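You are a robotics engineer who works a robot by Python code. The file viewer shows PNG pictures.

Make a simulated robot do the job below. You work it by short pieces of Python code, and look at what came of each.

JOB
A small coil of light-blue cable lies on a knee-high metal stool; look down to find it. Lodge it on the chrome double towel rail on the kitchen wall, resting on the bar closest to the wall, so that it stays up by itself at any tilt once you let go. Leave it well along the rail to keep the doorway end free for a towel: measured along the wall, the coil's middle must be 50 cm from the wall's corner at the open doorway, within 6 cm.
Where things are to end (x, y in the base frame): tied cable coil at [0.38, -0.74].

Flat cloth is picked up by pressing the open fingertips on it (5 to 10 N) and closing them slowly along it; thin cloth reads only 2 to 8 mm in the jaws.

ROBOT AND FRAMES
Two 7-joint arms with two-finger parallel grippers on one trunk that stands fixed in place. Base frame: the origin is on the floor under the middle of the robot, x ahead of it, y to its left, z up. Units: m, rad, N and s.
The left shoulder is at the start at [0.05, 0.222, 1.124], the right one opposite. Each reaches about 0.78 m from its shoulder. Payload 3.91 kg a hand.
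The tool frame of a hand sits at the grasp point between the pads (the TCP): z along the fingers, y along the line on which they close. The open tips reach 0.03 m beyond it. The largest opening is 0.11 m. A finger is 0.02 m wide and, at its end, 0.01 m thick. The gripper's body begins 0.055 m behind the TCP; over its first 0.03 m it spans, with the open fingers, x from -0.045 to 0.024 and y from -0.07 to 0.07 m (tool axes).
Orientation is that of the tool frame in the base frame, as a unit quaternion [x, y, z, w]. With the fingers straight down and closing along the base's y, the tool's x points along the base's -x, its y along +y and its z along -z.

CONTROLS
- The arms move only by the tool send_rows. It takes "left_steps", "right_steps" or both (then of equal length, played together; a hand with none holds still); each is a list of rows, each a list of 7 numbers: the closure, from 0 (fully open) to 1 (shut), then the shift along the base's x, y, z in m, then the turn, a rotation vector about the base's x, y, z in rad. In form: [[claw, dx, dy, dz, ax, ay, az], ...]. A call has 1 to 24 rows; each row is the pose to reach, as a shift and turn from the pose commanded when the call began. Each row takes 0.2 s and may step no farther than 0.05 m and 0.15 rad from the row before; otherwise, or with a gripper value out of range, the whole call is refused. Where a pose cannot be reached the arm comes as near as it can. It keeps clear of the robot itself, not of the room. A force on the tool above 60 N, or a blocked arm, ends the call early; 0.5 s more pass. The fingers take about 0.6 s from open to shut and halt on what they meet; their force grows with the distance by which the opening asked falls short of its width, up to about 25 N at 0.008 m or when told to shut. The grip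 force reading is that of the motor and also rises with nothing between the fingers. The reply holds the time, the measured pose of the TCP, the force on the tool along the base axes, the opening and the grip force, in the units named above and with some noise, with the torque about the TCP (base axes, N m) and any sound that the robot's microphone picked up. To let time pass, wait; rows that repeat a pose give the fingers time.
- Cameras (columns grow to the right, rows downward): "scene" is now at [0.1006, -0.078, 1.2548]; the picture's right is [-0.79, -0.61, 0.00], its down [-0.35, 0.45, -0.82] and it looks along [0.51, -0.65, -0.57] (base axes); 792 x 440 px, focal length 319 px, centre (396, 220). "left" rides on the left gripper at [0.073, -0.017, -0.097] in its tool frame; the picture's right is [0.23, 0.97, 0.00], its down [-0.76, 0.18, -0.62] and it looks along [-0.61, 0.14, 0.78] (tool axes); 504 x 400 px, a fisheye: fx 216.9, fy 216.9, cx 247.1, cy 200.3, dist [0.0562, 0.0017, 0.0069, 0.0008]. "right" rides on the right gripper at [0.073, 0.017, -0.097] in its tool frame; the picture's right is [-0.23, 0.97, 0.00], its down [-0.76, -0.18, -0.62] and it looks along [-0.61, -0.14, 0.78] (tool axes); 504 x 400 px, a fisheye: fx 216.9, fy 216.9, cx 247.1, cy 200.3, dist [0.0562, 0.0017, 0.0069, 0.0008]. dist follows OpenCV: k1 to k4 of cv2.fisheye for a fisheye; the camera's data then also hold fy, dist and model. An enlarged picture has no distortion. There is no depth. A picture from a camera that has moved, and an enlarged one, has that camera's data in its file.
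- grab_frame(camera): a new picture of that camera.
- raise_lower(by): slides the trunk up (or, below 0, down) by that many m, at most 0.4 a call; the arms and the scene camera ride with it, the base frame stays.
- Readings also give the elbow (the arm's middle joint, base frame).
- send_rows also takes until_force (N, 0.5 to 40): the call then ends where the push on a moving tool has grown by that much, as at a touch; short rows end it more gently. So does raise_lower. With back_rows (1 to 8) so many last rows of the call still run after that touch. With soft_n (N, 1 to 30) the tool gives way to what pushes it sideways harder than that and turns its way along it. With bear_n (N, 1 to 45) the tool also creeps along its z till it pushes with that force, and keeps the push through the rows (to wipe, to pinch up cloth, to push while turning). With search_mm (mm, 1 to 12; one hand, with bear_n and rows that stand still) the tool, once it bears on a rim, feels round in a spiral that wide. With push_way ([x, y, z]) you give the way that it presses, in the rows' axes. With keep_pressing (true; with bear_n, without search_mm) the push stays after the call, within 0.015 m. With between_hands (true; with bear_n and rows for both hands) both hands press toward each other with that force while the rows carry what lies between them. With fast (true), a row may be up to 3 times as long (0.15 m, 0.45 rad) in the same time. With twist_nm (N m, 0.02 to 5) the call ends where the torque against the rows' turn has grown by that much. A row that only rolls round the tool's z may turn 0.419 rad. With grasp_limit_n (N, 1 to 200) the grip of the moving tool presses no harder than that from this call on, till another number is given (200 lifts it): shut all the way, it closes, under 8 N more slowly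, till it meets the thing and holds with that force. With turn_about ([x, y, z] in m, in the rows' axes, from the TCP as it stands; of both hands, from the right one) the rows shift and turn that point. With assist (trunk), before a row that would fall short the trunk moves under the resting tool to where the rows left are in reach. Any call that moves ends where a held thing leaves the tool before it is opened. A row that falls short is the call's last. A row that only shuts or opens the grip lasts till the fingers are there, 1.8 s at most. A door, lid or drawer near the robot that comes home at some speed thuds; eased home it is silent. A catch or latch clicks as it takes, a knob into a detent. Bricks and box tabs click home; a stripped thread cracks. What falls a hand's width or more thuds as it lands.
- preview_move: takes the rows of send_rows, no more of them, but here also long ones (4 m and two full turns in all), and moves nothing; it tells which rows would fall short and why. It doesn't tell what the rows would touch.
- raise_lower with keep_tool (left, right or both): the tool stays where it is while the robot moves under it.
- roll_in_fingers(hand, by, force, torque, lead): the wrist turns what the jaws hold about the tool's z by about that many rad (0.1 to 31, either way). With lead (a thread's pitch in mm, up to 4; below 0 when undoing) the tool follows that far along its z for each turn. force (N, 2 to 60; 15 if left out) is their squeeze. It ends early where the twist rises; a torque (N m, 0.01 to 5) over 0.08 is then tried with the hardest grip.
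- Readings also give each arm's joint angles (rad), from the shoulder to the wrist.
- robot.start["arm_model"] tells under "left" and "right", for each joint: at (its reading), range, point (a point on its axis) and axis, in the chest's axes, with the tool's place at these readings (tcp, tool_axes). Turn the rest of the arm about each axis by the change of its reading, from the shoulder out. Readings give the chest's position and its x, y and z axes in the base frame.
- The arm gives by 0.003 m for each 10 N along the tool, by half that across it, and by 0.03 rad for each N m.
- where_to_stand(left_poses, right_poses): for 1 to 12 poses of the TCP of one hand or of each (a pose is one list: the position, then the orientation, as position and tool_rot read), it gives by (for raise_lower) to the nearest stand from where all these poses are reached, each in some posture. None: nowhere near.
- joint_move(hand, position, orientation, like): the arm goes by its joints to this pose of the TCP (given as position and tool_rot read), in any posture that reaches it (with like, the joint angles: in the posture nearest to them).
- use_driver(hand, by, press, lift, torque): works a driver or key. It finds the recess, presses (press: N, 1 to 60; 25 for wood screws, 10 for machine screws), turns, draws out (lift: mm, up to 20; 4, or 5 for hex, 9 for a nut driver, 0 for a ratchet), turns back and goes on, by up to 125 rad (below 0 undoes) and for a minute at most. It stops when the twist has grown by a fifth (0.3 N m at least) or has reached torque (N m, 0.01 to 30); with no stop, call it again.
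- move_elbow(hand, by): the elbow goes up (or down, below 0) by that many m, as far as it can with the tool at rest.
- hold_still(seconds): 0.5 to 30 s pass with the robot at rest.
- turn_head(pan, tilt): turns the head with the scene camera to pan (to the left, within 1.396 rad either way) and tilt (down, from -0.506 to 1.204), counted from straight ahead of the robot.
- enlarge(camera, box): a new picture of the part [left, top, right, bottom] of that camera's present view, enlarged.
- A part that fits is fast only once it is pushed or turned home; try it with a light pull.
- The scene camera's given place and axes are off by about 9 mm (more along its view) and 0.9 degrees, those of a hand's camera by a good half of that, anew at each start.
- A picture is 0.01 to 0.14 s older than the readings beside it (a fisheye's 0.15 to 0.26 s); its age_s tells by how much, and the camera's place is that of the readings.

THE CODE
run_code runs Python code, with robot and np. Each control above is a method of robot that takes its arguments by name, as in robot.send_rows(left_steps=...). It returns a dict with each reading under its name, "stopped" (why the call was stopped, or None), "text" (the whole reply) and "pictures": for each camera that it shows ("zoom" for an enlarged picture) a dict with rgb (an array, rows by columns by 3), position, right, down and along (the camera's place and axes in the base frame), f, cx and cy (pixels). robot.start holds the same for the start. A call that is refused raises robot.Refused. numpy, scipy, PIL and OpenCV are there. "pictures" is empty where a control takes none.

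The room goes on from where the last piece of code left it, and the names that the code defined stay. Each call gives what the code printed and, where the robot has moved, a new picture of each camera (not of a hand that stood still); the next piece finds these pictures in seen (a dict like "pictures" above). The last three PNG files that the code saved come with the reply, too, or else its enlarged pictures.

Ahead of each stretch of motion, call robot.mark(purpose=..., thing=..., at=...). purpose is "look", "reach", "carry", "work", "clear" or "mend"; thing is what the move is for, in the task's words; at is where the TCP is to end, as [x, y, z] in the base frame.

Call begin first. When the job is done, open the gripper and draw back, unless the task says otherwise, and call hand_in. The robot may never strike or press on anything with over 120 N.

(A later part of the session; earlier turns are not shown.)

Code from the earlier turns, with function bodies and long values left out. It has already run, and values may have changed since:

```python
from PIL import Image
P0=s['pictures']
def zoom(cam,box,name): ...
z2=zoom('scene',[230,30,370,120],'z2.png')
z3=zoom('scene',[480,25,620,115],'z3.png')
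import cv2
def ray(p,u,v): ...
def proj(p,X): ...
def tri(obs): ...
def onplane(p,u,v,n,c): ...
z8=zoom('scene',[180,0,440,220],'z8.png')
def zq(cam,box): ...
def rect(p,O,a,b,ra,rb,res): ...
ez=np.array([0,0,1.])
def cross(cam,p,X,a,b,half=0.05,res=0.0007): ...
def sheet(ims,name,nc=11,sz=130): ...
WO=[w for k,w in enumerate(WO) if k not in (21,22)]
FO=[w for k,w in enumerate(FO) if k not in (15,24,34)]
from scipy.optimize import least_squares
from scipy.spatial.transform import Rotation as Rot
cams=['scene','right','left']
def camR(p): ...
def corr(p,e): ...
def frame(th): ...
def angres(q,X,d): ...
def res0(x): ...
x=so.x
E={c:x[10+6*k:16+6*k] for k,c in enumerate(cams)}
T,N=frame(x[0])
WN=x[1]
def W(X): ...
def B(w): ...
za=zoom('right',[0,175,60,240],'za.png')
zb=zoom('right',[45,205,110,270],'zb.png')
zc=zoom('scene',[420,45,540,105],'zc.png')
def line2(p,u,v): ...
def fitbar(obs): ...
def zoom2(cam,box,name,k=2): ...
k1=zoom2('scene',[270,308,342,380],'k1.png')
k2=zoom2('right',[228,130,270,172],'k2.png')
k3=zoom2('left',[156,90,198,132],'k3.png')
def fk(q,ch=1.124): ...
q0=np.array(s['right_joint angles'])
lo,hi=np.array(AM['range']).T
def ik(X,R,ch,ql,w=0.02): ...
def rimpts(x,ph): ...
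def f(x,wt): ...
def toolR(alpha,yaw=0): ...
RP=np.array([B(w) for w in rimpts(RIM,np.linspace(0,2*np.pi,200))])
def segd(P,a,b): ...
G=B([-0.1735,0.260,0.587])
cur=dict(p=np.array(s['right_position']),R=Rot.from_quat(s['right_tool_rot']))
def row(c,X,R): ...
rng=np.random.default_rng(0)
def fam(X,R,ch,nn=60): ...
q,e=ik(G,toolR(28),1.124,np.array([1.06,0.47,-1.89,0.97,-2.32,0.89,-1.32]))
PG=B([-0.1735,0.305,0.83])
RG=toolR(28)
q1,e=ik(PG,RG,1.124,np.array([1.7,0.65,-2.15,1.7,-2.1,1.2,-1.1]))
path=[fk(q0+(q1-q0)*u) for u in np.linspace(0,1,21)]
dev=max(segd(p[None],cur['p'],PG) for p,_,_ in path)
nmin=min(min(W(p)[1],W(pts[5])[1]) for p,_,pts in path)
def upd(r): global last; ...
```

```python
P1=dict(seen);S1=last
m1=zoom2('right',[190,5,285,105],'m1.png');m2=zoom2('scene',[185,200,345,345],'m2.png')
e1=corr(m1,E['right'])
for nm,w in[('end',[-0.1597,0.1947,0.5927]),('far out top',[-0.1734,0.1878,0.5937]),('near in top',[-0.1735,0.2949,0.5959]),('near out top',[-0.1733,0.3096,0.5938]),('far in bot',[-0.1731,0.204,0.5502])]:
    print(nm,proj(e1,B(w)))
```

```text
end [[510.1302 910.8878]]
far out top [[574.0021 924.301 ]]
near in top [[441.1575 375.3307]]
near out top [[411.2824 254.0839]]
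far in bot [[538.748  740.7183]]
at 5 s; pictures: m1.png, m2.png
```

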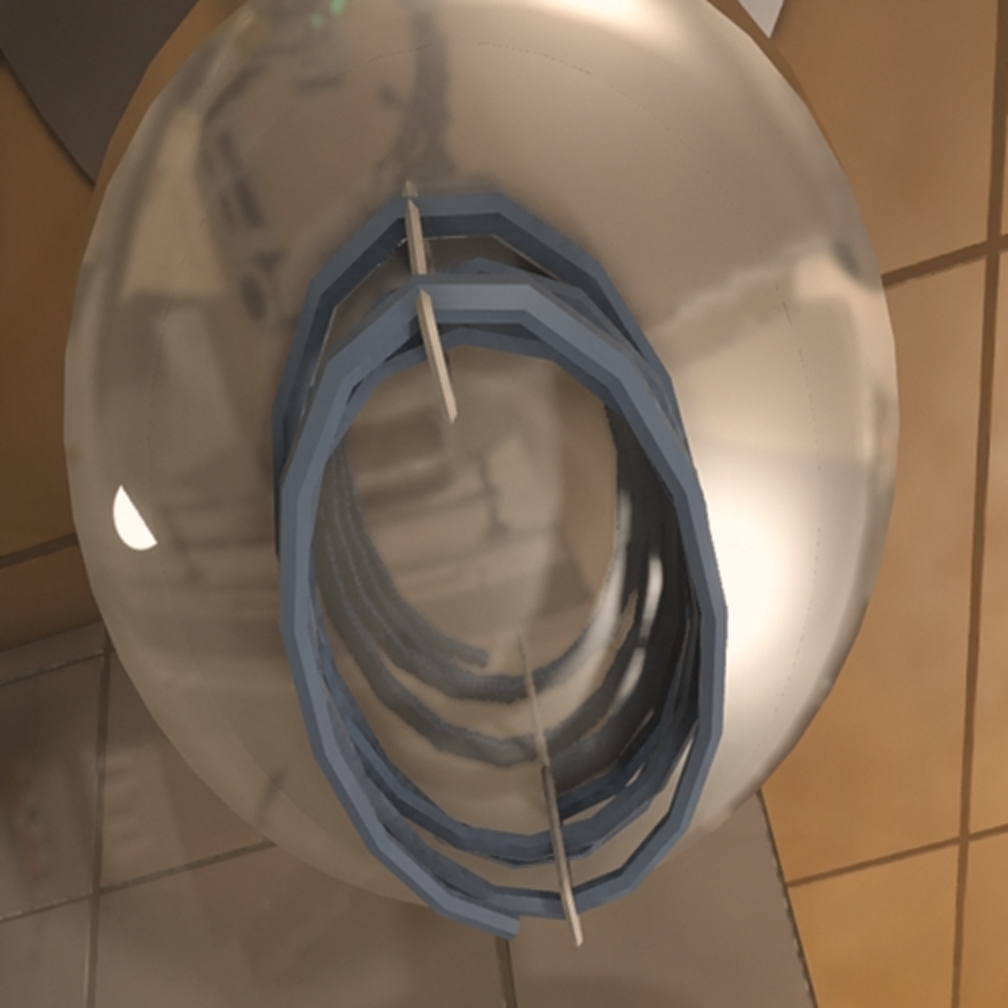

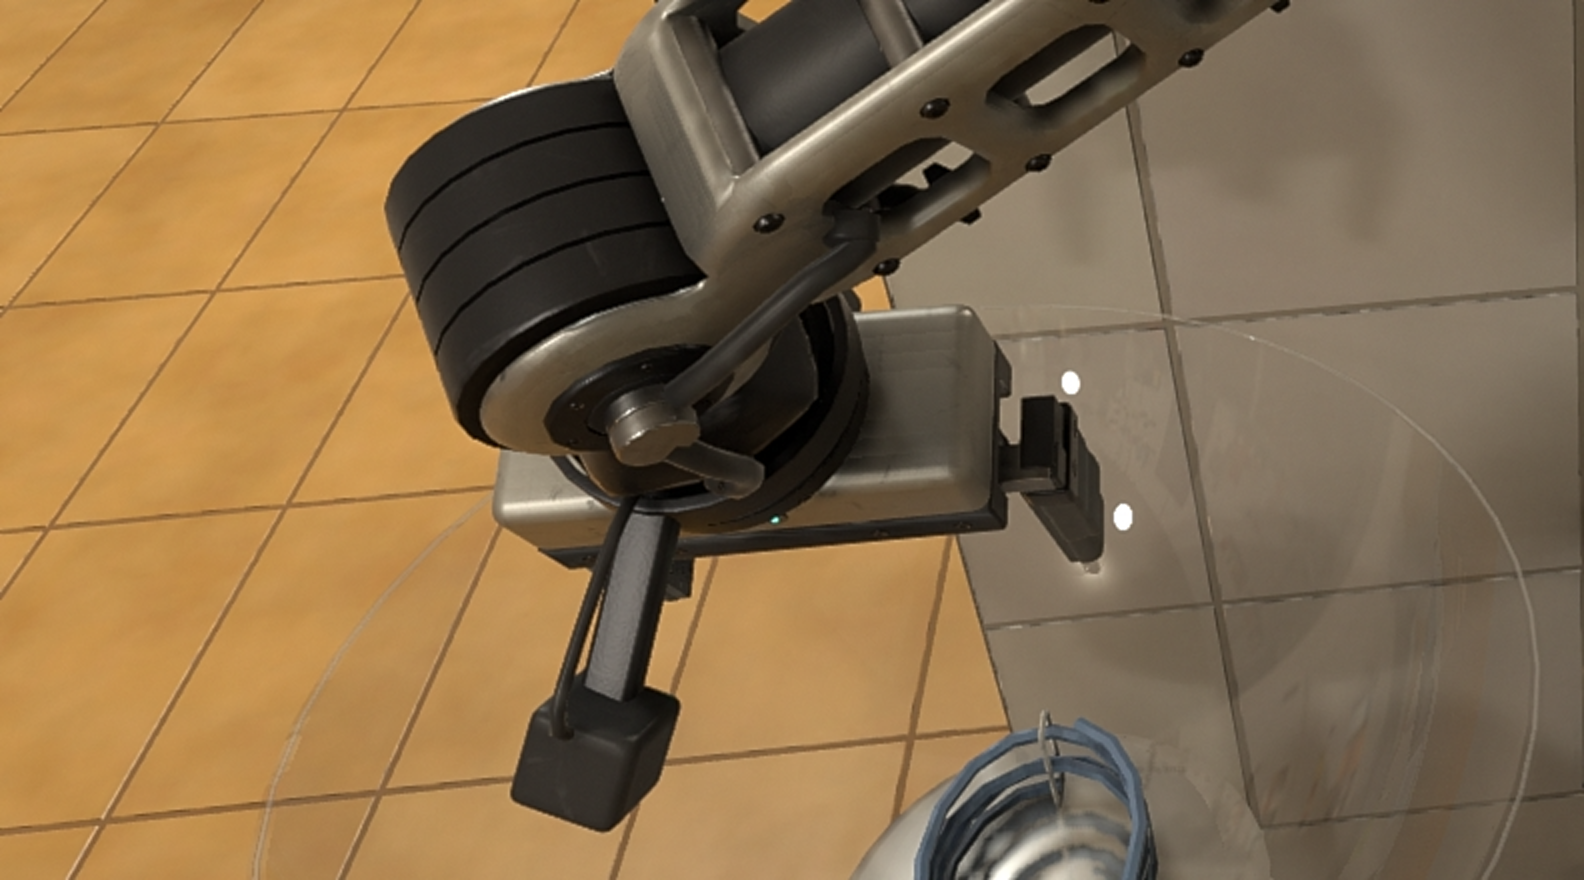

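```python
XB=x.copy()
def wallnode(x,i,j):
    t,n=frame(x[0]);return n*x[1]+t*(x[2]+i*x[4])+ez*(x[3]-j*x[5])
def floornode(x,i,j):
    t,n=frame(x[0]);return n*(x[7]+j*x[9])+t*(x[6]+i*x[8])
mask=np.ones((400,504),np.uint8)
cv2.fillPoly(mask,[np.array([(60,400),(80,290),(100,245),(160,165),(190,175),(185,238),(345,212),(320,135),(350,130),(430,200),(490,330),(480,400)])],0)
def gather(cam,p,extra=None):
    q=corr(p,E[cam]);out=[];ims=[]
    cand=[('w',i,j,wallnode(XB,i,j),T,-ez) for i in range(5) for j in range(-1,6)]+[('f',i,j,floornode(XB,i,j),T,N) for i in range(0,5) for j in range(0,4)]
    for kind,i,j,X,a,b in cand:
        u,v=proj(q,X)[0]
        if not(8<u<496 and 8<v<392) or np.hypot(u-247,v-200)>245 or not mask[int(v),int(u)]: continue
        if extra is not None and not extra(kind,i,j,u,v): continue
        Xn=p['position']+camR(p)@(camR(q).T@(X-q['position']))
        r=cross(cam,p,Xn,a,b,half=0.04)
        if r: out.append((kind,i,j,r[0]));ims.append(r[1])
    return out,ims
ob1,ims=gather('right',P1['right']);sheet(ims,'w.png')
```

```text
at 5 s; pictures: w.png
```

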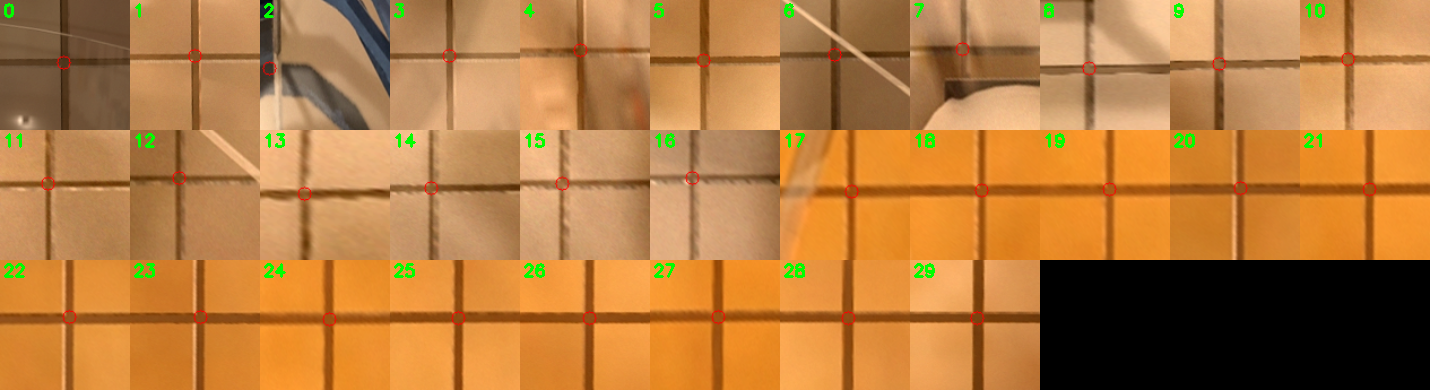

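```python
def cdir(z,u,v):
    d=np.array([(u-z['cx'])/z['f'],(v-z['cy'])/z['f'],1]);return d/np.linalg.norm(d)
VIEWS=[]
for c in cams:
    VIEWS.append([c,P0[c],[('w',i,j,d) for cc_,i,j,d in WO if cc_==c]+[('f',i,j,d) for cc_,i,j,d in FO if cc_==c]])
VIEWS.append(['right',P1['right'],[o for k,o in enumerate(ob1) if k!=2]])
PT=[[(0,k1,868,130),(1,k2,335,705),(2,k3,232,684),(3,m1,517,928)],[(0,k1,800,106),(1,k2,369,756),(2,k3,256,759),(3,m1,578,942)],[(0,k1,739,586),(1,k2,620,399),(2,k3,625,481),(3,m1,451,417)],[(0,k1,729,668),(1,k2,651,345),(2,k3,686,432),(3,m1,424,293)],[(0,k1,770,795),(3,m1,409,186)],[(0,k1,832,305),(1,k2,404,622),(2,k3,375,655),(3,m1,546,768)]]
for k,L in enumerate(PT):
    for vi,z,u,v in L: VIEWS[vi][2].append(('p',k,0,cdir(z,u,v)))
def viewcam(x,vi,p=None):
    c,p0,_=VIEWS[vi];k=cams.index(c);o=28+3*len(PT)+6*vi
    return corr(p if p is not None else p0,x[10+6*k:16+6*k]+x[o:o+6])
def resB(x):
    r=[]
    for vi,(c,p,obs) in enumerate(VIEWS):
        q=viewcam(x,vi);Rq=camR(q)
        for kind,i,j,d in obs:
            X=wallnode(x,i,j) if kind=='w' else floornode(x,i,j) if kind=='f' else x[28+3*i:31+3*i]
            cc_=Rq.T@(X-q['position']);r+=list((cc_/np.linalg.norm(cc_)-d)/(0.002 if kind=='p' else 0.0007))
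        o=28+3*len(PT)+6*vi;r+=list(x[o:o+6]/np.array([.0005]*3+[.001]*3))
    for k,c in enumerate(cams):
        s_=1 if c=='scene' else .55
        r+=list(x[10+6*k:16+6*k]/(s_*np.array([.005,.005,.008,.009,.009,.009])))
    return np.array(r)
def solveB(x0):
    global XB,E,T,N,WN
    x0=np.r_[x0,np.zeros(28+3*len(PT)+6*len(VIEWS)-len(x0))]
    so=least_squares(resB,x0,loss='soft_l1',x_scale=0.01);XB=so.x
    E={c:XB[10+6*k:16+6*k] for k,c in enumerate(cams)};T,N=frame(XB[0]);WN=XB[1]
    print(XB[:10]);print(XB[10:28].reshape(3,6));print('view errs',XB[28+3*len(PT):].reshape(-1,6));print(np.sqrt(np.mean(so.fun**2)),np.abs(so.fun).max())
    print('sd',np.sqrt(np.diag(np.linalg.inv(so.jac.T@so.jac)))[[0,1,2,3,28,29,30]])
solveB(np.r_[XB[:28],np.tile(B([-0.173,0.25,0.57]),len(PT))])
for k in range(len(PT)): print(W(XB[28+3*k:31+3*k]))
e1=viewcam(XB,3,m1)
for zt in(0.57,0.585,0.595):
    print(zt,[W(onplane(e1,u,v,ez,zt))[:2] for u,v in[(279,500),(280,630),(315,760),(702,500),(726,610),(722,740)]])
print('tcp',W(cur['p']))
```

```text
[ 0.7804 -0.8507 -0.1272  1.2316  0.1994  0.1991 -1.1965 -1.4529  0.1943
  0.3194]
[[ 0.0059  0.0059  0.0097 -0.012  -0.001   0.0068]
 [-0.0054  0.0028 -0.0024  0.0061  0.0046  0.0065]
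 [ 0.0007  0.0022 -0.0051  0.0054  0.0009  0.0098]]
view errs [[ 0.      0.      0.     -0.0001 -0.      0.0001]
 [-0.0001  0.      0.0001 -0.0001  0.0007 -0.0002]
 [ 0.      0.0001 -0.      0.0002  0.      0.0002]
 [ 0.      0.     -0.0002  0.0002 -0.0005  0.0003]]
0.406252781485832 1.9895045396405804
sd [0.0027 0.0012 0.0022 0.0023 0.0022 0.0026 0.004 ]
[-0.1586  0.1951  0.5911]
[-0.1721  0.1889  0.5933]
[-0.1723  0.296   0.5949]
[-0.1725  0.311   0.5917]
[-0.1722  0.3097  0.5496]
[-0.1721  0.2044  0.5501]
0.57 [array([-0.1353,  0.2809]), array([-0.1265,  0.2596]), array([-0.1234,  0.2327]), array([-0.2151,  0.2599]), array([-0.2176,  0.2388]), array([-0.2137,  0.2119])]
0.585 [array([-0.1378,  0.2876]), array([-0.1294,  0.2673]), array([-0.1265,  0.2417]), array([-0.2138,  0.2676]), array([-0.2162,  0.2475]), array([-0.2124,  0.2219])]
0.595 [array([-0.1395,  0.292 ]), array([-0.1313,  0.2724]), array([-0.1285,  0.2477]), array([-0.2129,  0.2727]), array([-0.2152,  0.2533]), array([-0.2116,  0.2285])]
tcp [-0.175   0.3084  0.829 ]
at 5 s; pictures: none, as the robot has not moved
```

```python
from scipy.spatial.transform import Slerp
cmd=dict(p=PG.copy(),R=RG)
def row(c,X,R): return [float(c)]+list(map(float,X-cmd['p']))+list(map(float,(R*cmd['R'].inv()).as_rotvec()))
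def line(X,R,nn,ease=True):
    u=np.arange(1,nn+1)/nn
    if ease: u=0.5-0.5*np.cos(np.pi*u)
    sl=Slerp([0,1],Rot.concatenate([cmd['R'],R]))
    return [(cmd['p']+(X-cmd['p'])*a,sl(min(a,1.0))) for a in u]
def go(poses,c,**kw):
    cs_=np.broadcast_to(c,len(poses))
    r=robot.send_rows(right_steps=[row(k,X,R) for k,(X,R) in zip(cs_,poses)],**kw);upd(r)
    if r['stopped'] is None: cmd['p'],cmd['R']=poses[-1][0].copy(),poses[-1][1]
    else: cmd['p'],cmd['R']=cur['p'].copy(),cur['R'];print(r['text'])
    return r
RG=toolR(28);G=B([-0.172,0.258,0.588]);G1=B([-0.172,0.266,0.635])
ps=line(G1,RG,10)
pv=robot.preview_move(right_steps=[row(0,X,R) for X,R in ps]+[row(0,G,RG)])['text'];print(pv)
if 'short' not in pv or 'no row' in pv.lower():
    robot.mark(purpose='reach',thing='tied cable coil',at=list(map(float,G)))
    r=go(ps,0);print(W(np.array(r['right_elbow'])))
```

```text
every row is in reach
stopped None t 7.7 W [-0.1725  0.2648  0.6339] F [0.1, -0.2, 0.7] Tq [-0.01, 0.01, -0.01] w 0.11 0.1 q [1.194, 0.438, -2.175, 1.021, -2.183, 0.813, -1.189] chest [0.0012, -0.0003, 1.1248]
[0.0209 0.4028 1.0138]
at 8 s; pictures: scene, right
```

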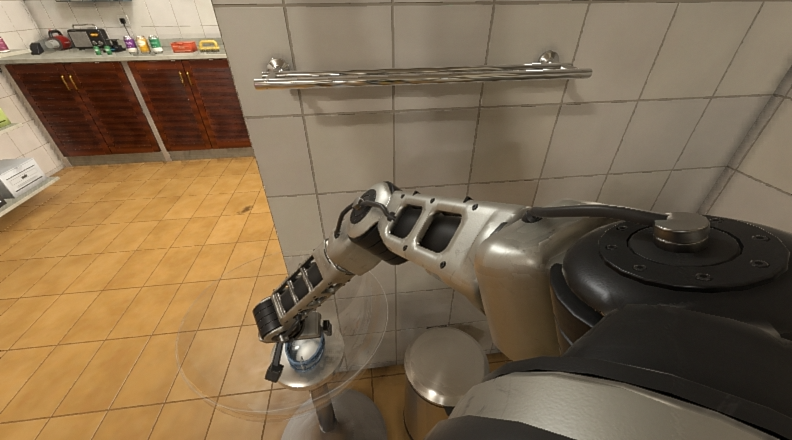

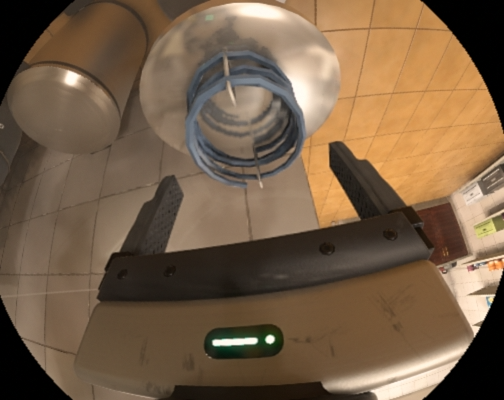

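```python
P2=dict(seen);S2=last
m3=zoom2('right',[155,30,345,210],'m3.png')
e3=corr(m3,E['right']);im=m3['rgb'].copy()
def dots(im,p,Xs,col=(255,0,0),r=5):
    for u,v in proj(p,np.array(Xs)): cv2.circle(im,(int(round(u)),int(round(v))),r,col,1)
dots(im,e3,XB[28:46].reshape(-1,3));print(proj(e3,XB[28:46].reshape(-1,3)))
dots(im,e3,[cur['p']+cur['R'].apply([a,b,0.03]) for a in(-.01,0,.01) for b in(-.055,.055)],(0,255,0))
Image.fromarray(im).save('m3.png')
```

```text
[[481.9232 880.1777]
 [543.5591 888.7644]
 [427.5259 540.4884]
 [392.6759 416.9513]
 [371.2856 218.7435]
 [508.8037 703.1474]]
at 8 s; pictures: m3.png
```

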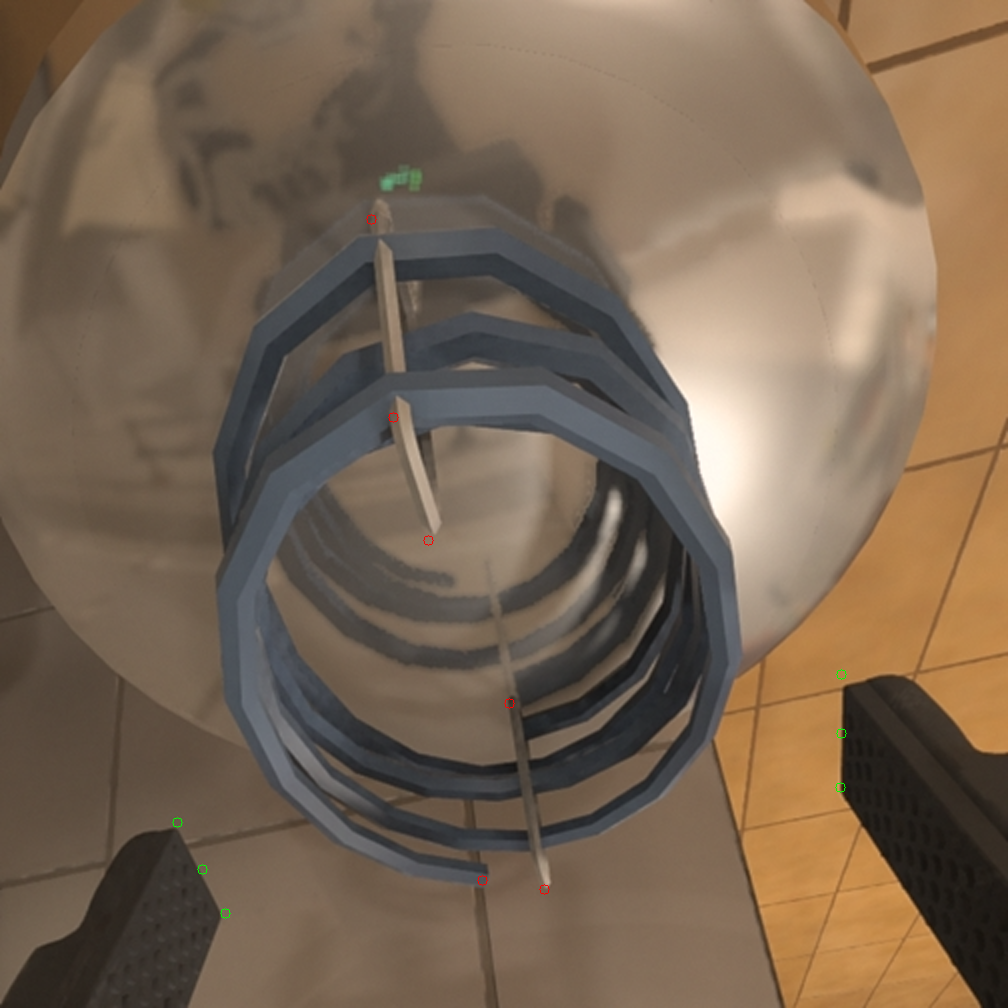

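```python
VIEWS.append(['right',P2['right'],[('p',k,0,cdir(m3,u,v)) for k,(u,v) in enumerate([(487,873),(546,885),(435,529),(400,401),(381,212),(514,700)])]])
solveB(XB)
CP=np.array([W(XB[28+3*k:31+3*k]) for k in range(len(PT))]);print(CP)
CC=np.array([CP[1:,0].mean(),(CP[1,1]+CP[3,1])/2,(CP[[1,3,4,5],2]).mean()]);print(CC)
G=B(CC+[0,0.009,0.018]);RG=toolR(28);print(W(G))
r=go(line(G,RG,5),0,until_force=6)
if r['stopped'] is None:
    r=go([(G,RG)],1,grasp_limit_n=14)
```

```text
[ 0.7814 -0.8509 -0.1271  1.2319  0.1995  0.1992 -1.1967 -1.453   0.1944
  0.3195]
[[ 0.006   0.0058  0.0093 -0.0119 -0.0019  0.0062]
 [-0.0054  0.0031 -0.0026  0.0062  0.0052  0.0059]
 [ 0.001   0.0024 -0.0053  0.0055  0.0016  0.0091]]
view errs [[ 0.      0.      0.     -0.0001 -0.      0.0001]
 [-0.0001  0.      0.0001 -0.0001  0.0008 -0.0003]
 [ 0.      0.0001 -0.      0.0002  0.0001  0.0002]
 [ 0.0004 -0.0002 -0.0003  0.0004 -0.0003  0.0006]
 [-0.0004  0.0003  0.0001 -0.0001 -0.0002 -0.0001]]
0.406007937536458 1.9781384274176492
sd [0.0027 0.0012 0.0022 0.0023 0.0015 0.0022 0.0024]
[[-0.1588  0.1941  0.5895]
 [-0.1719  0.1888  0.5929]
 [-0.1723  0.2953  0.593 ]
 [-0.1724  0.3103  0.5889]
 [-0.1725  0.3093  0.5485]
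 [-0.1723  0.2044  0.55  ]]
[-0.1723  0.2496  0.5701]
[-0.1723  0.2586  0.5881]
stopped None t 10.1 W [-0.1716  0.2588  0.5877] F [0.1, 0.7, -0.7] Tq [0.03, -0.02, -0.01] w 0.11 0.1 q [1.038, 0.312, -2.145, 0.693, -2.105, 0.691, -1.323] chest [0.0012, -0.0003, 1.1248]
stopped None t 11.3 W [-0.1716  0.2587  0.5878] F [0.8, -0.5, 0.1] Tq [0.06, 0.01, 0.0] w 0.0898 12.6 q [1.038, 0.312, -2.147, 0.693, -2.105, 0.691, -1.323] chest [0.0012, -0.0003, 1.1248]
at 11 s; pictures: scene, right
```

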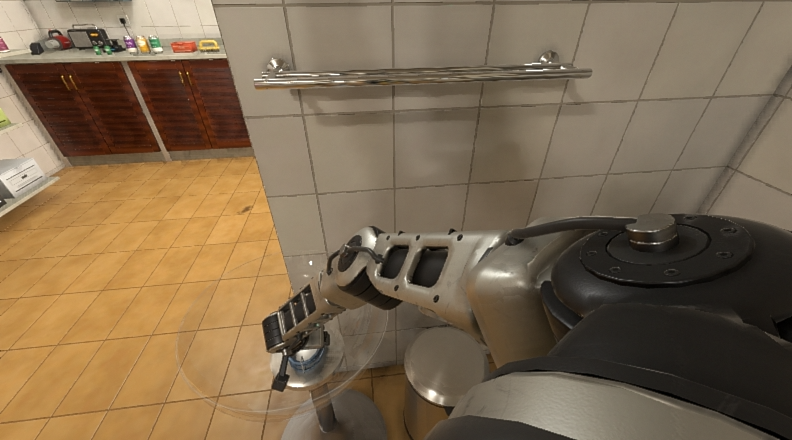

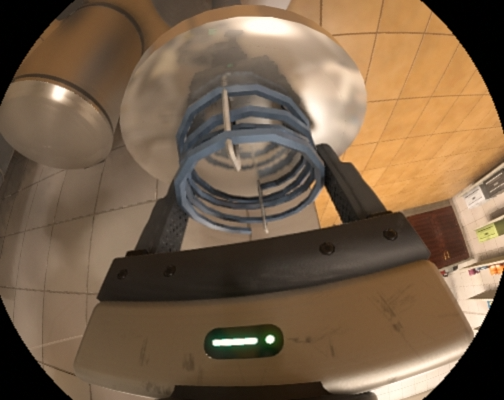

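```python
P3=dict(seen);S3=last
m4=zoom2('right',[150,55,350,255],'m4.png')
e4=corr(m4,E['right']);im=m4['rgb'].copy();CPB=XB[28:46].reshape(-1,3).copy()
dots(im,e4,CPB);print(proj(e4,CPB));Image.fromarray(im).save('m4.png')
# hand outline check in earlier scene picture
e2=corr(m2,E['scene']);im=m2['rgb'].copy();p1=np.array(S1['right_position']);R1=Rot.from_quat(S1['right_tool_rot'])
dots(im,e2,[p1+R1.apply([a,b,c]) for a in(-.024,.024) for b in(-.055,.055) for c in(-.055,-.1)],(255,0,0))
dots(im,e2,[p1+R1.apply([-.045,b,c]) for b in(-.07,-.035,0) for c in(-.055,-.085)],(0,255,0))
dots(im,e2,[p1+R1.apply([a,b,.03]) for a in(-.01,.01) for b in(-.055,-.065)],(0,255,255))
Image.fromarray(im).save('m2.png')
def refit_bars():
    cb,ca=viewcam(XB,1,zb),viewcam(XB,1,za);cc,c2,c3,c8=[viewcam(XB,0,z) for z in(zc,z2,z3,z8)]
    I=[(cb,155,261,1),(cb,190,226,-1),(cb,0,176,-1),(cb,485,313,-1),(ca,495,386,1),(cc,434,151,1),(c2,372,197,1),(c3,84,192,1)]
    Oo=[(cb,218,202,1),(cb,256,166,-1),(cb,0,85,-1),(cc,418,264,-1),(c2,390,285,-1),(c2,190,238,1),(c3,70,277,-1),(c3,580,209,1),(c3,580,258,-1)]
    print('corner',[W(onplane(c8,u,v,N,WN))[0] for u,v in[(201,8),(265,235),(310,394)]],'target',W(np.array([0.38,-0.74,0])))
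    return I,Oo
I,Oo=refit_bars();print(fitbar(I),fitbar(Oo))
from scipy.interpolate import PchipInterpolator,CubicSpline
def spline(wps,Rend,nn,r0=0.25,r1=0.9):
    Pw=np.array([cmd['p']]+[B(w) for w in wps]);d=np.r_[0,np.cumsum(np.linalg.norm(np.diff(Pw,axis=0),axis=1))];d/=d[-1]
    f=PchipInterpolator(d,Pw);v=np.minimum(1,np.minimum(np.arange(1,nn+1),np.arange(nn,0,-1))/4);u=np.cumsum(v)/v.sum()
    sl=Slerp([0,1],Rot.concatenate([cmd['R'],Rend]));a=np.clip((u-r0)/(r1-r0),0,1);a=a*a*(3-2*a)
    return [(f(k),sl(b)) for k,b in zip(u,a)]
RP_=toolR(28,-35)
ps=spline([[-0.168,0.265,0.70],[-0.12,0.275,0.83],[0.09,0.28,1.09],[0.19,0.235,1.195],[0.238,0.13,1.215]],RP_,24)
print(max(np.linalg.norm(a[0]-b[0]) for a,b in zip(ps,ps[1:])))
q=np.array(last['right_joint angles'])
for X,R in ps:
    q,e=ik(X,R,1.125,q);pts=fk(q,1.125)[2];print(W(X),np.round(q,2),np.round(W(pts[3]),2))
print(robot.preview_move(right_steps=[row(1,X,R) for X,R in ps])['text'])
print(robot.preview_move(right_steps=[row(1,X,R) for X,R in ps[1::2]]+[row(1,B([0.245,0.062,1.19]),toolR(24,-35)),row(1,B([0.245,0.058,1.165]),toolR(22,-38))])['text'])
```

```text
[[510.2416 870.6   ]
 [577.355  882.7402]
 [470.5395 626.6758]
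 [431.1511 502.9323]
 [402.5708 215.9234]
 [540.7142 671.2557]]
corner [np.float64(-0.2503998903196223), np.float64(-0.24996984306808528), np.float64(-0.24934106627260852)] target [0.2514 0.0579 0.    ]
(array([0.0585, 1.123 , 0.0085]), array([ 0.0001,  0.0009, -0.0008, -0.0002, -0.0001,  0.0001,  0.0002,
       -0.0003])) (array([0.1209, 1.1224, 0.0088]), array([-0.0005,  0.    ,  0.0004, -0.0001,  0.0002,  0.0006, -0.0001,
       -0.0001, -0.0005]))
0.044502405039480185
[-0.1725  0.2589  0.5985] [ 1.08  0.35 -2.15  0.77 -2.12  0.72 -1.29] [0.01 0.42 0.98]
[-0.1724  0.2598  0.6192] [ 1.14  0.4  -2.16  0.91 -2.15  0.77 -1.24] [0.01 0.41 1.  ]
[-0.1714  0.2614  0.6498] [ 1.23  0.47 -2.17  1.07 -2.18  0.83 -1.2 ] [0.03 0.39 1.02]
[-0.1688  0.2642  0.6898] [ 1.33  0.55 -2.17  1.25 -2.18  0.92 -1.18] [0.04 0.38 1.05]
[-0.163   0.2673  0.7292] [ 1.43  0.63 -2.17  1.41 -2.18  0.99 -1.18] [0.06 0.37 1.08]
[-0.1495  0.2703  0.7682] [ 1.53  0.72 -2.17  1.56 -2.16  1.06 -1.19] [0.08 0.36 1.1 ]
[-0.132   0.2731  0.8059] [ 1.63  0.82 -2.17  1.7  -2.15  1.13 -1.21] [0.11 0.36 1.13]
[-0.1141  0.2759  0.8414] [ 1.72  0.91 -2.16  1.81 -2.12  1.2  -1.24] [0.14 0.36 1.14]
[-0.0936  0.279   0.8755] [ 1.81  1.   -2.15  1.91 -2.08  1.28 -1.26] [0.17 0.37 1.16]
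[-0.07    0.2823  0.9087] [ 1.89  1.1  -2.13  1.99 -2.04  1.37 -1.29] [0.2  0.37 1.16]
[-0.044   0.2852  0.9409] [ 1.98  1.19 -2.11  2.06 -1.99  1.47 -1.32] [0.23 0.38 1.17]
[-0.0165  0.2873  0.9724] [ 2.07  1.29 -2.07  2.11 -1.95  1.59 -1.35] [0.25 0.39 1.16]
[0.0117 0.2882 1.0033] [ 2.15  1.37 -2.03  2.14 -1.9   1.71 -1.38] [0.27 0.4  1.16]
[0.0399 0.2875 1.0337] [ 2.22  1.44 -1.98  2.14 -1.86  1.83 -1.42] [0.29 0.42 1.15]
[0.0672 0.2847 1.0636] [ 2.29  1.49 -1.92  2.12 -1.84  1.94 -1.47] [0.3  0.42 1.15]
[0.0928 0.2793 1.0933] [ 2.84  1.5  -2.39  2.06 -1.8   2.01 -1.51] [0.31 0.43 1.15]
[0.1197 0.2721 1.1261] [ 2.97  1.42 -2.49  1.93 -1.77  2.01 -1.56] [0.31 0.43 1.18]
[0.148  0.2623 1.159 ] [ 2.97  1.36 -2.47  1.77 -1.77  2.01 -1.66] [0.3  0.43 1.2 ]
[0.1751 0.2475 1.1851] [ 2.97  1.32 -2.45  1.59 -1.81  2.01 -1.8 ] [0.3  0.43 1.21]
[0.1982 0.2256 1.1991] [ 2.97  1.31 -2.41  1.46 -1.88  2.01 -1.94] [0.3  0.43 1.21]
[0.2167 0.1935 1.2084] [ 2.97  1.32 -2.37  1.35 -1.95  2.01 -2.07] [0.3  0.43 1.21]
[0.2282 0.1637 1.2132] [ 2.97  1.31 -2.38  1.27 -1.98  1.98 -2.15] [0.3  0.44 1.21]
[0.2349 0.1416 1.2148] [ 2.89  1.25 -2.38  1.13 -1.95  1.89 -2.21] [0.29 0.43 1.22]
[0.238 0.13  1.215] [ 2.85  1.22 -2.38  1.05 -1.93  1.85 -2.24] [0.28 0.43 1.23]
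right hand would fall short: row 17, 18, 19, 20, 21, 22, 23, 24 (row 17: joint 1, 6 at its end (1 is at the shoulder); short by 0.033 m and 0.035 rad; another posture of the arm reaches the last pose; with assist the robot looks for a place from which the rows are in reach)
right hand would fall short: row 9, 10, 11, 12, 13, 14 (row 9: joint 1, 6 at its end (1 is at the shoulder); short by 0.078 m and 0.087 rad; the last pose is in reach with the trunk moved by 0.05 m; with assist the robot looks for a place from which the rows are in reach)
at 11 s; pictures: scene, m4.png, m2.png
```

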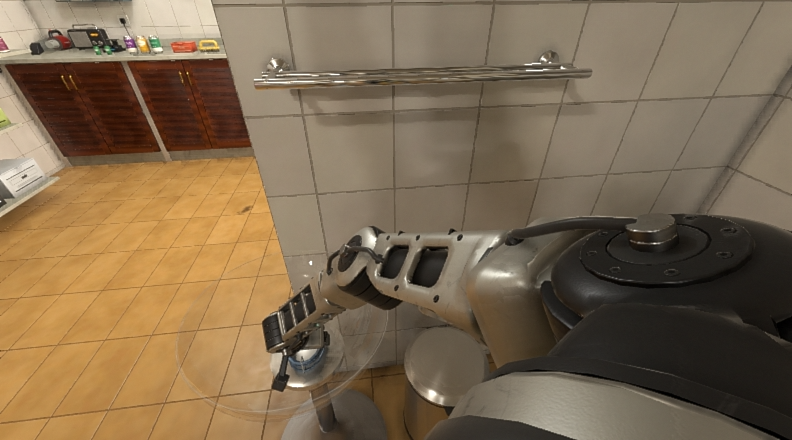

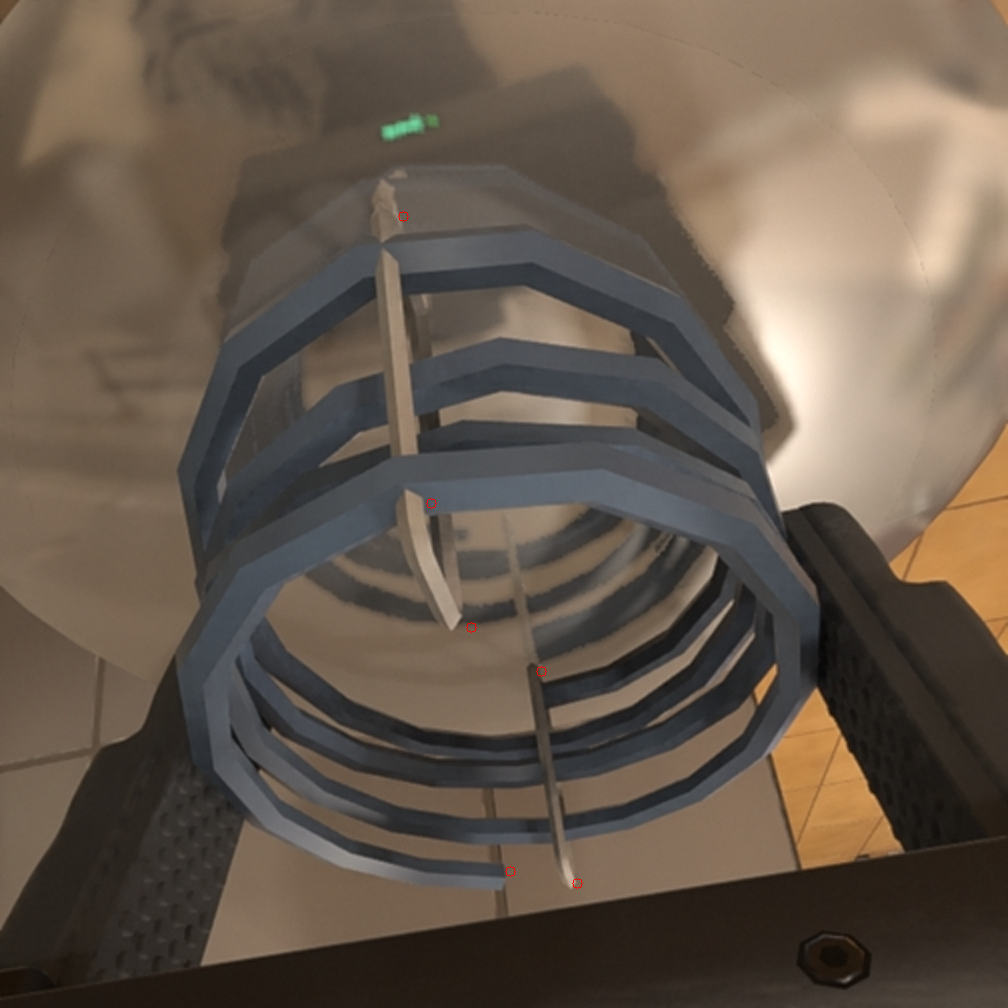

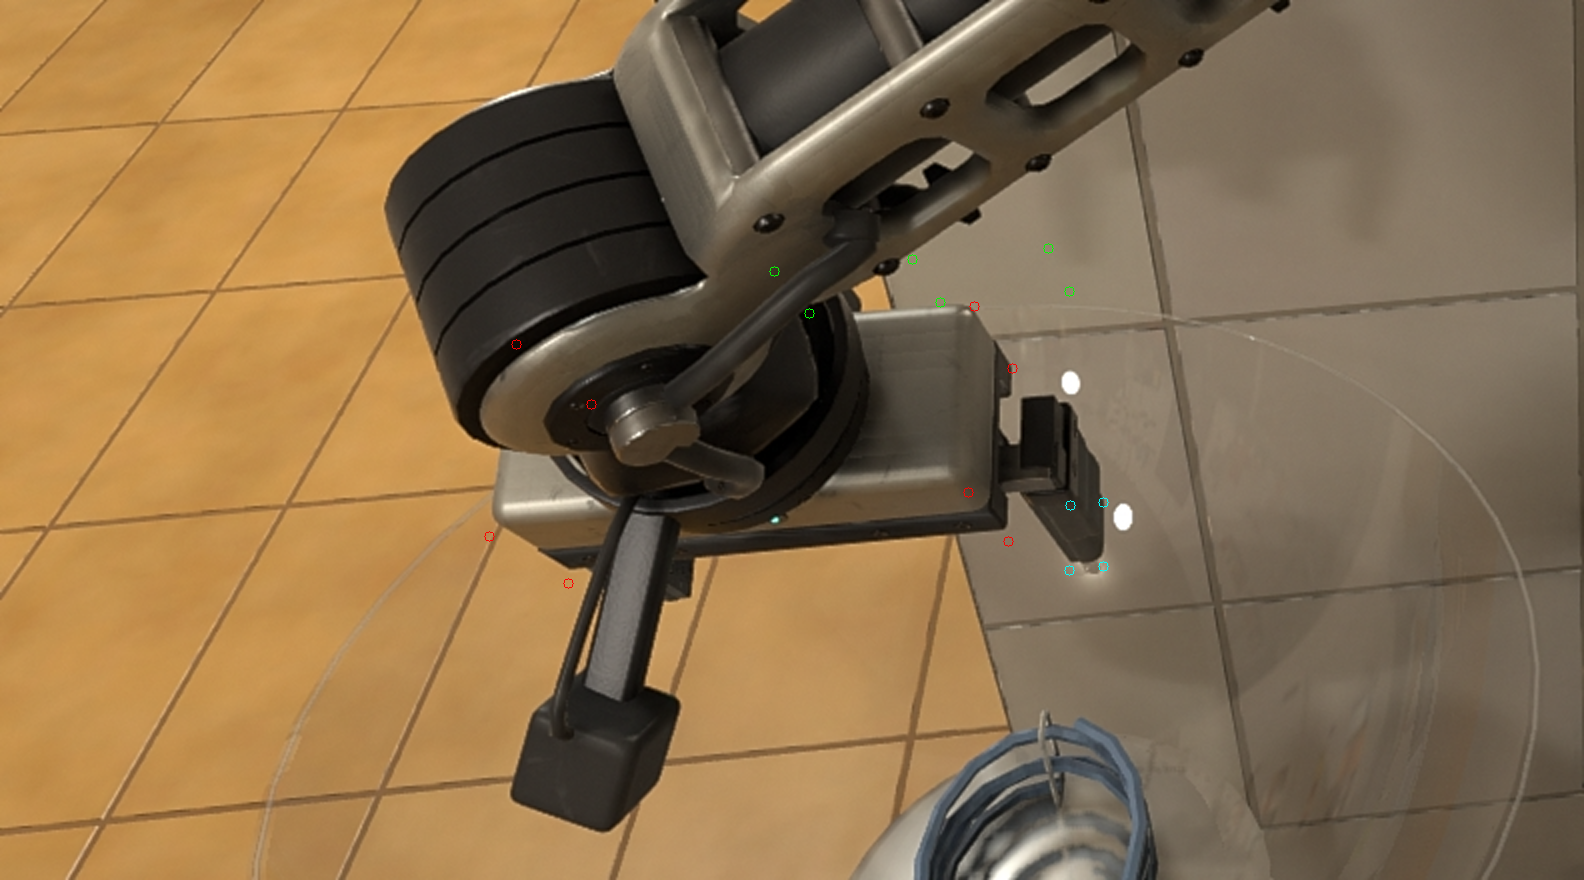

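```python
Rg_=cur['R'];pg_=cur['p'].copy()
CPT=Rg_.inv().apply(CPB-pg_);CCT=Rg_.inv().apply(B(CC)-pg_);AXT=Rg_.inv().apply(np.array([T,N,ez]))
robot.mark(purpose='carry',thing='tied cable coil',at=list(map(float,B([0.245,0.06,1.17]))))
r=robot.raise_lower(by=0.11);upd(r);cmd['p']=cmd['p']+np.array([0,0,r['chest position'][2]-S3['chest position'][2]])
r=robot.turn_head(pan=-1.1,tilt=0.3);upd(r);print(W(cmd['p']))
```

```text
stopped None t 13.2 W [-0.1722  0.2586  0.6974] F [0.8, 0.3, -0.4] Tq [0.01, 0.0, -0.02] w 0.0898 12.4 q [1.042, 0.314, -2.152, 0.7, -2.105, 0.691, -1.316] chest [0.0009, -0.0007, 1.2342]
stopped None t 14.4 W [-0.1719  0.2598  0.697 ] F [0.0, 0.4, -1.6] Tq [0.0, 0.0, 0.03] w 0.0898 12.8 q [1.044, 0.316, -2.152, 0.702, -2.105, 0.691, -1.316] chest [0.0008, -0.0004, 1.2342]
[-0.1723  0.2586  0.6975]
at 14 s; pictures: scene, right, left
```

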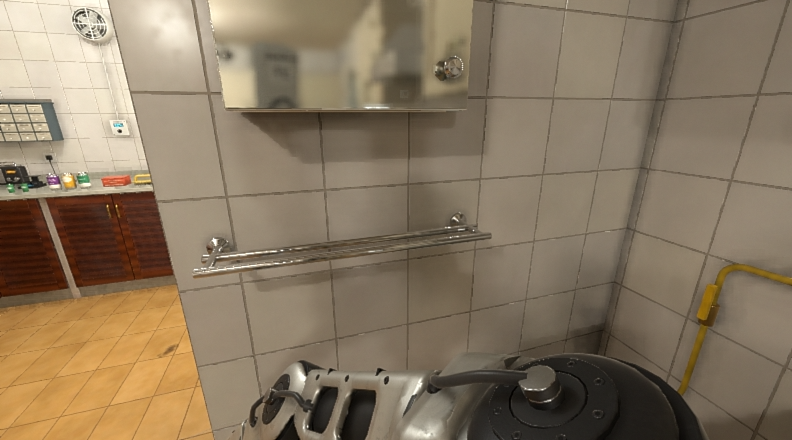

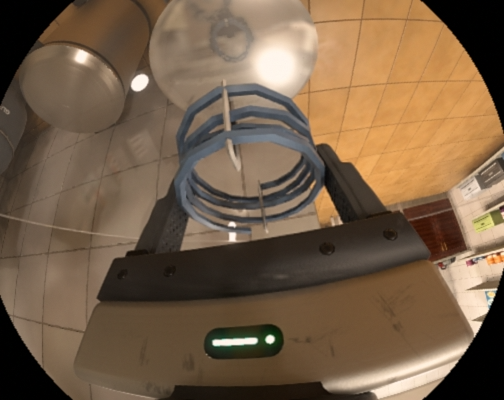

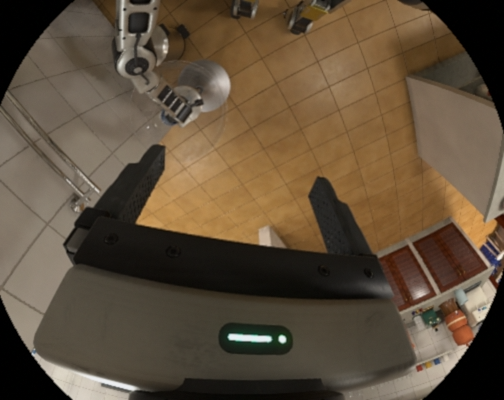

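```python
P4=dict(seen);S4=last
n1=zoom2('scene',[190,70,310,135],'n1.png');n2=zoom2('scene',[400,45,520,125],'n2.png');n3=zoom2('left',[0,190,110,330],'n3.png')
```

```text
at 14 s; pictures: n1.png, n2.png, n3.png
```

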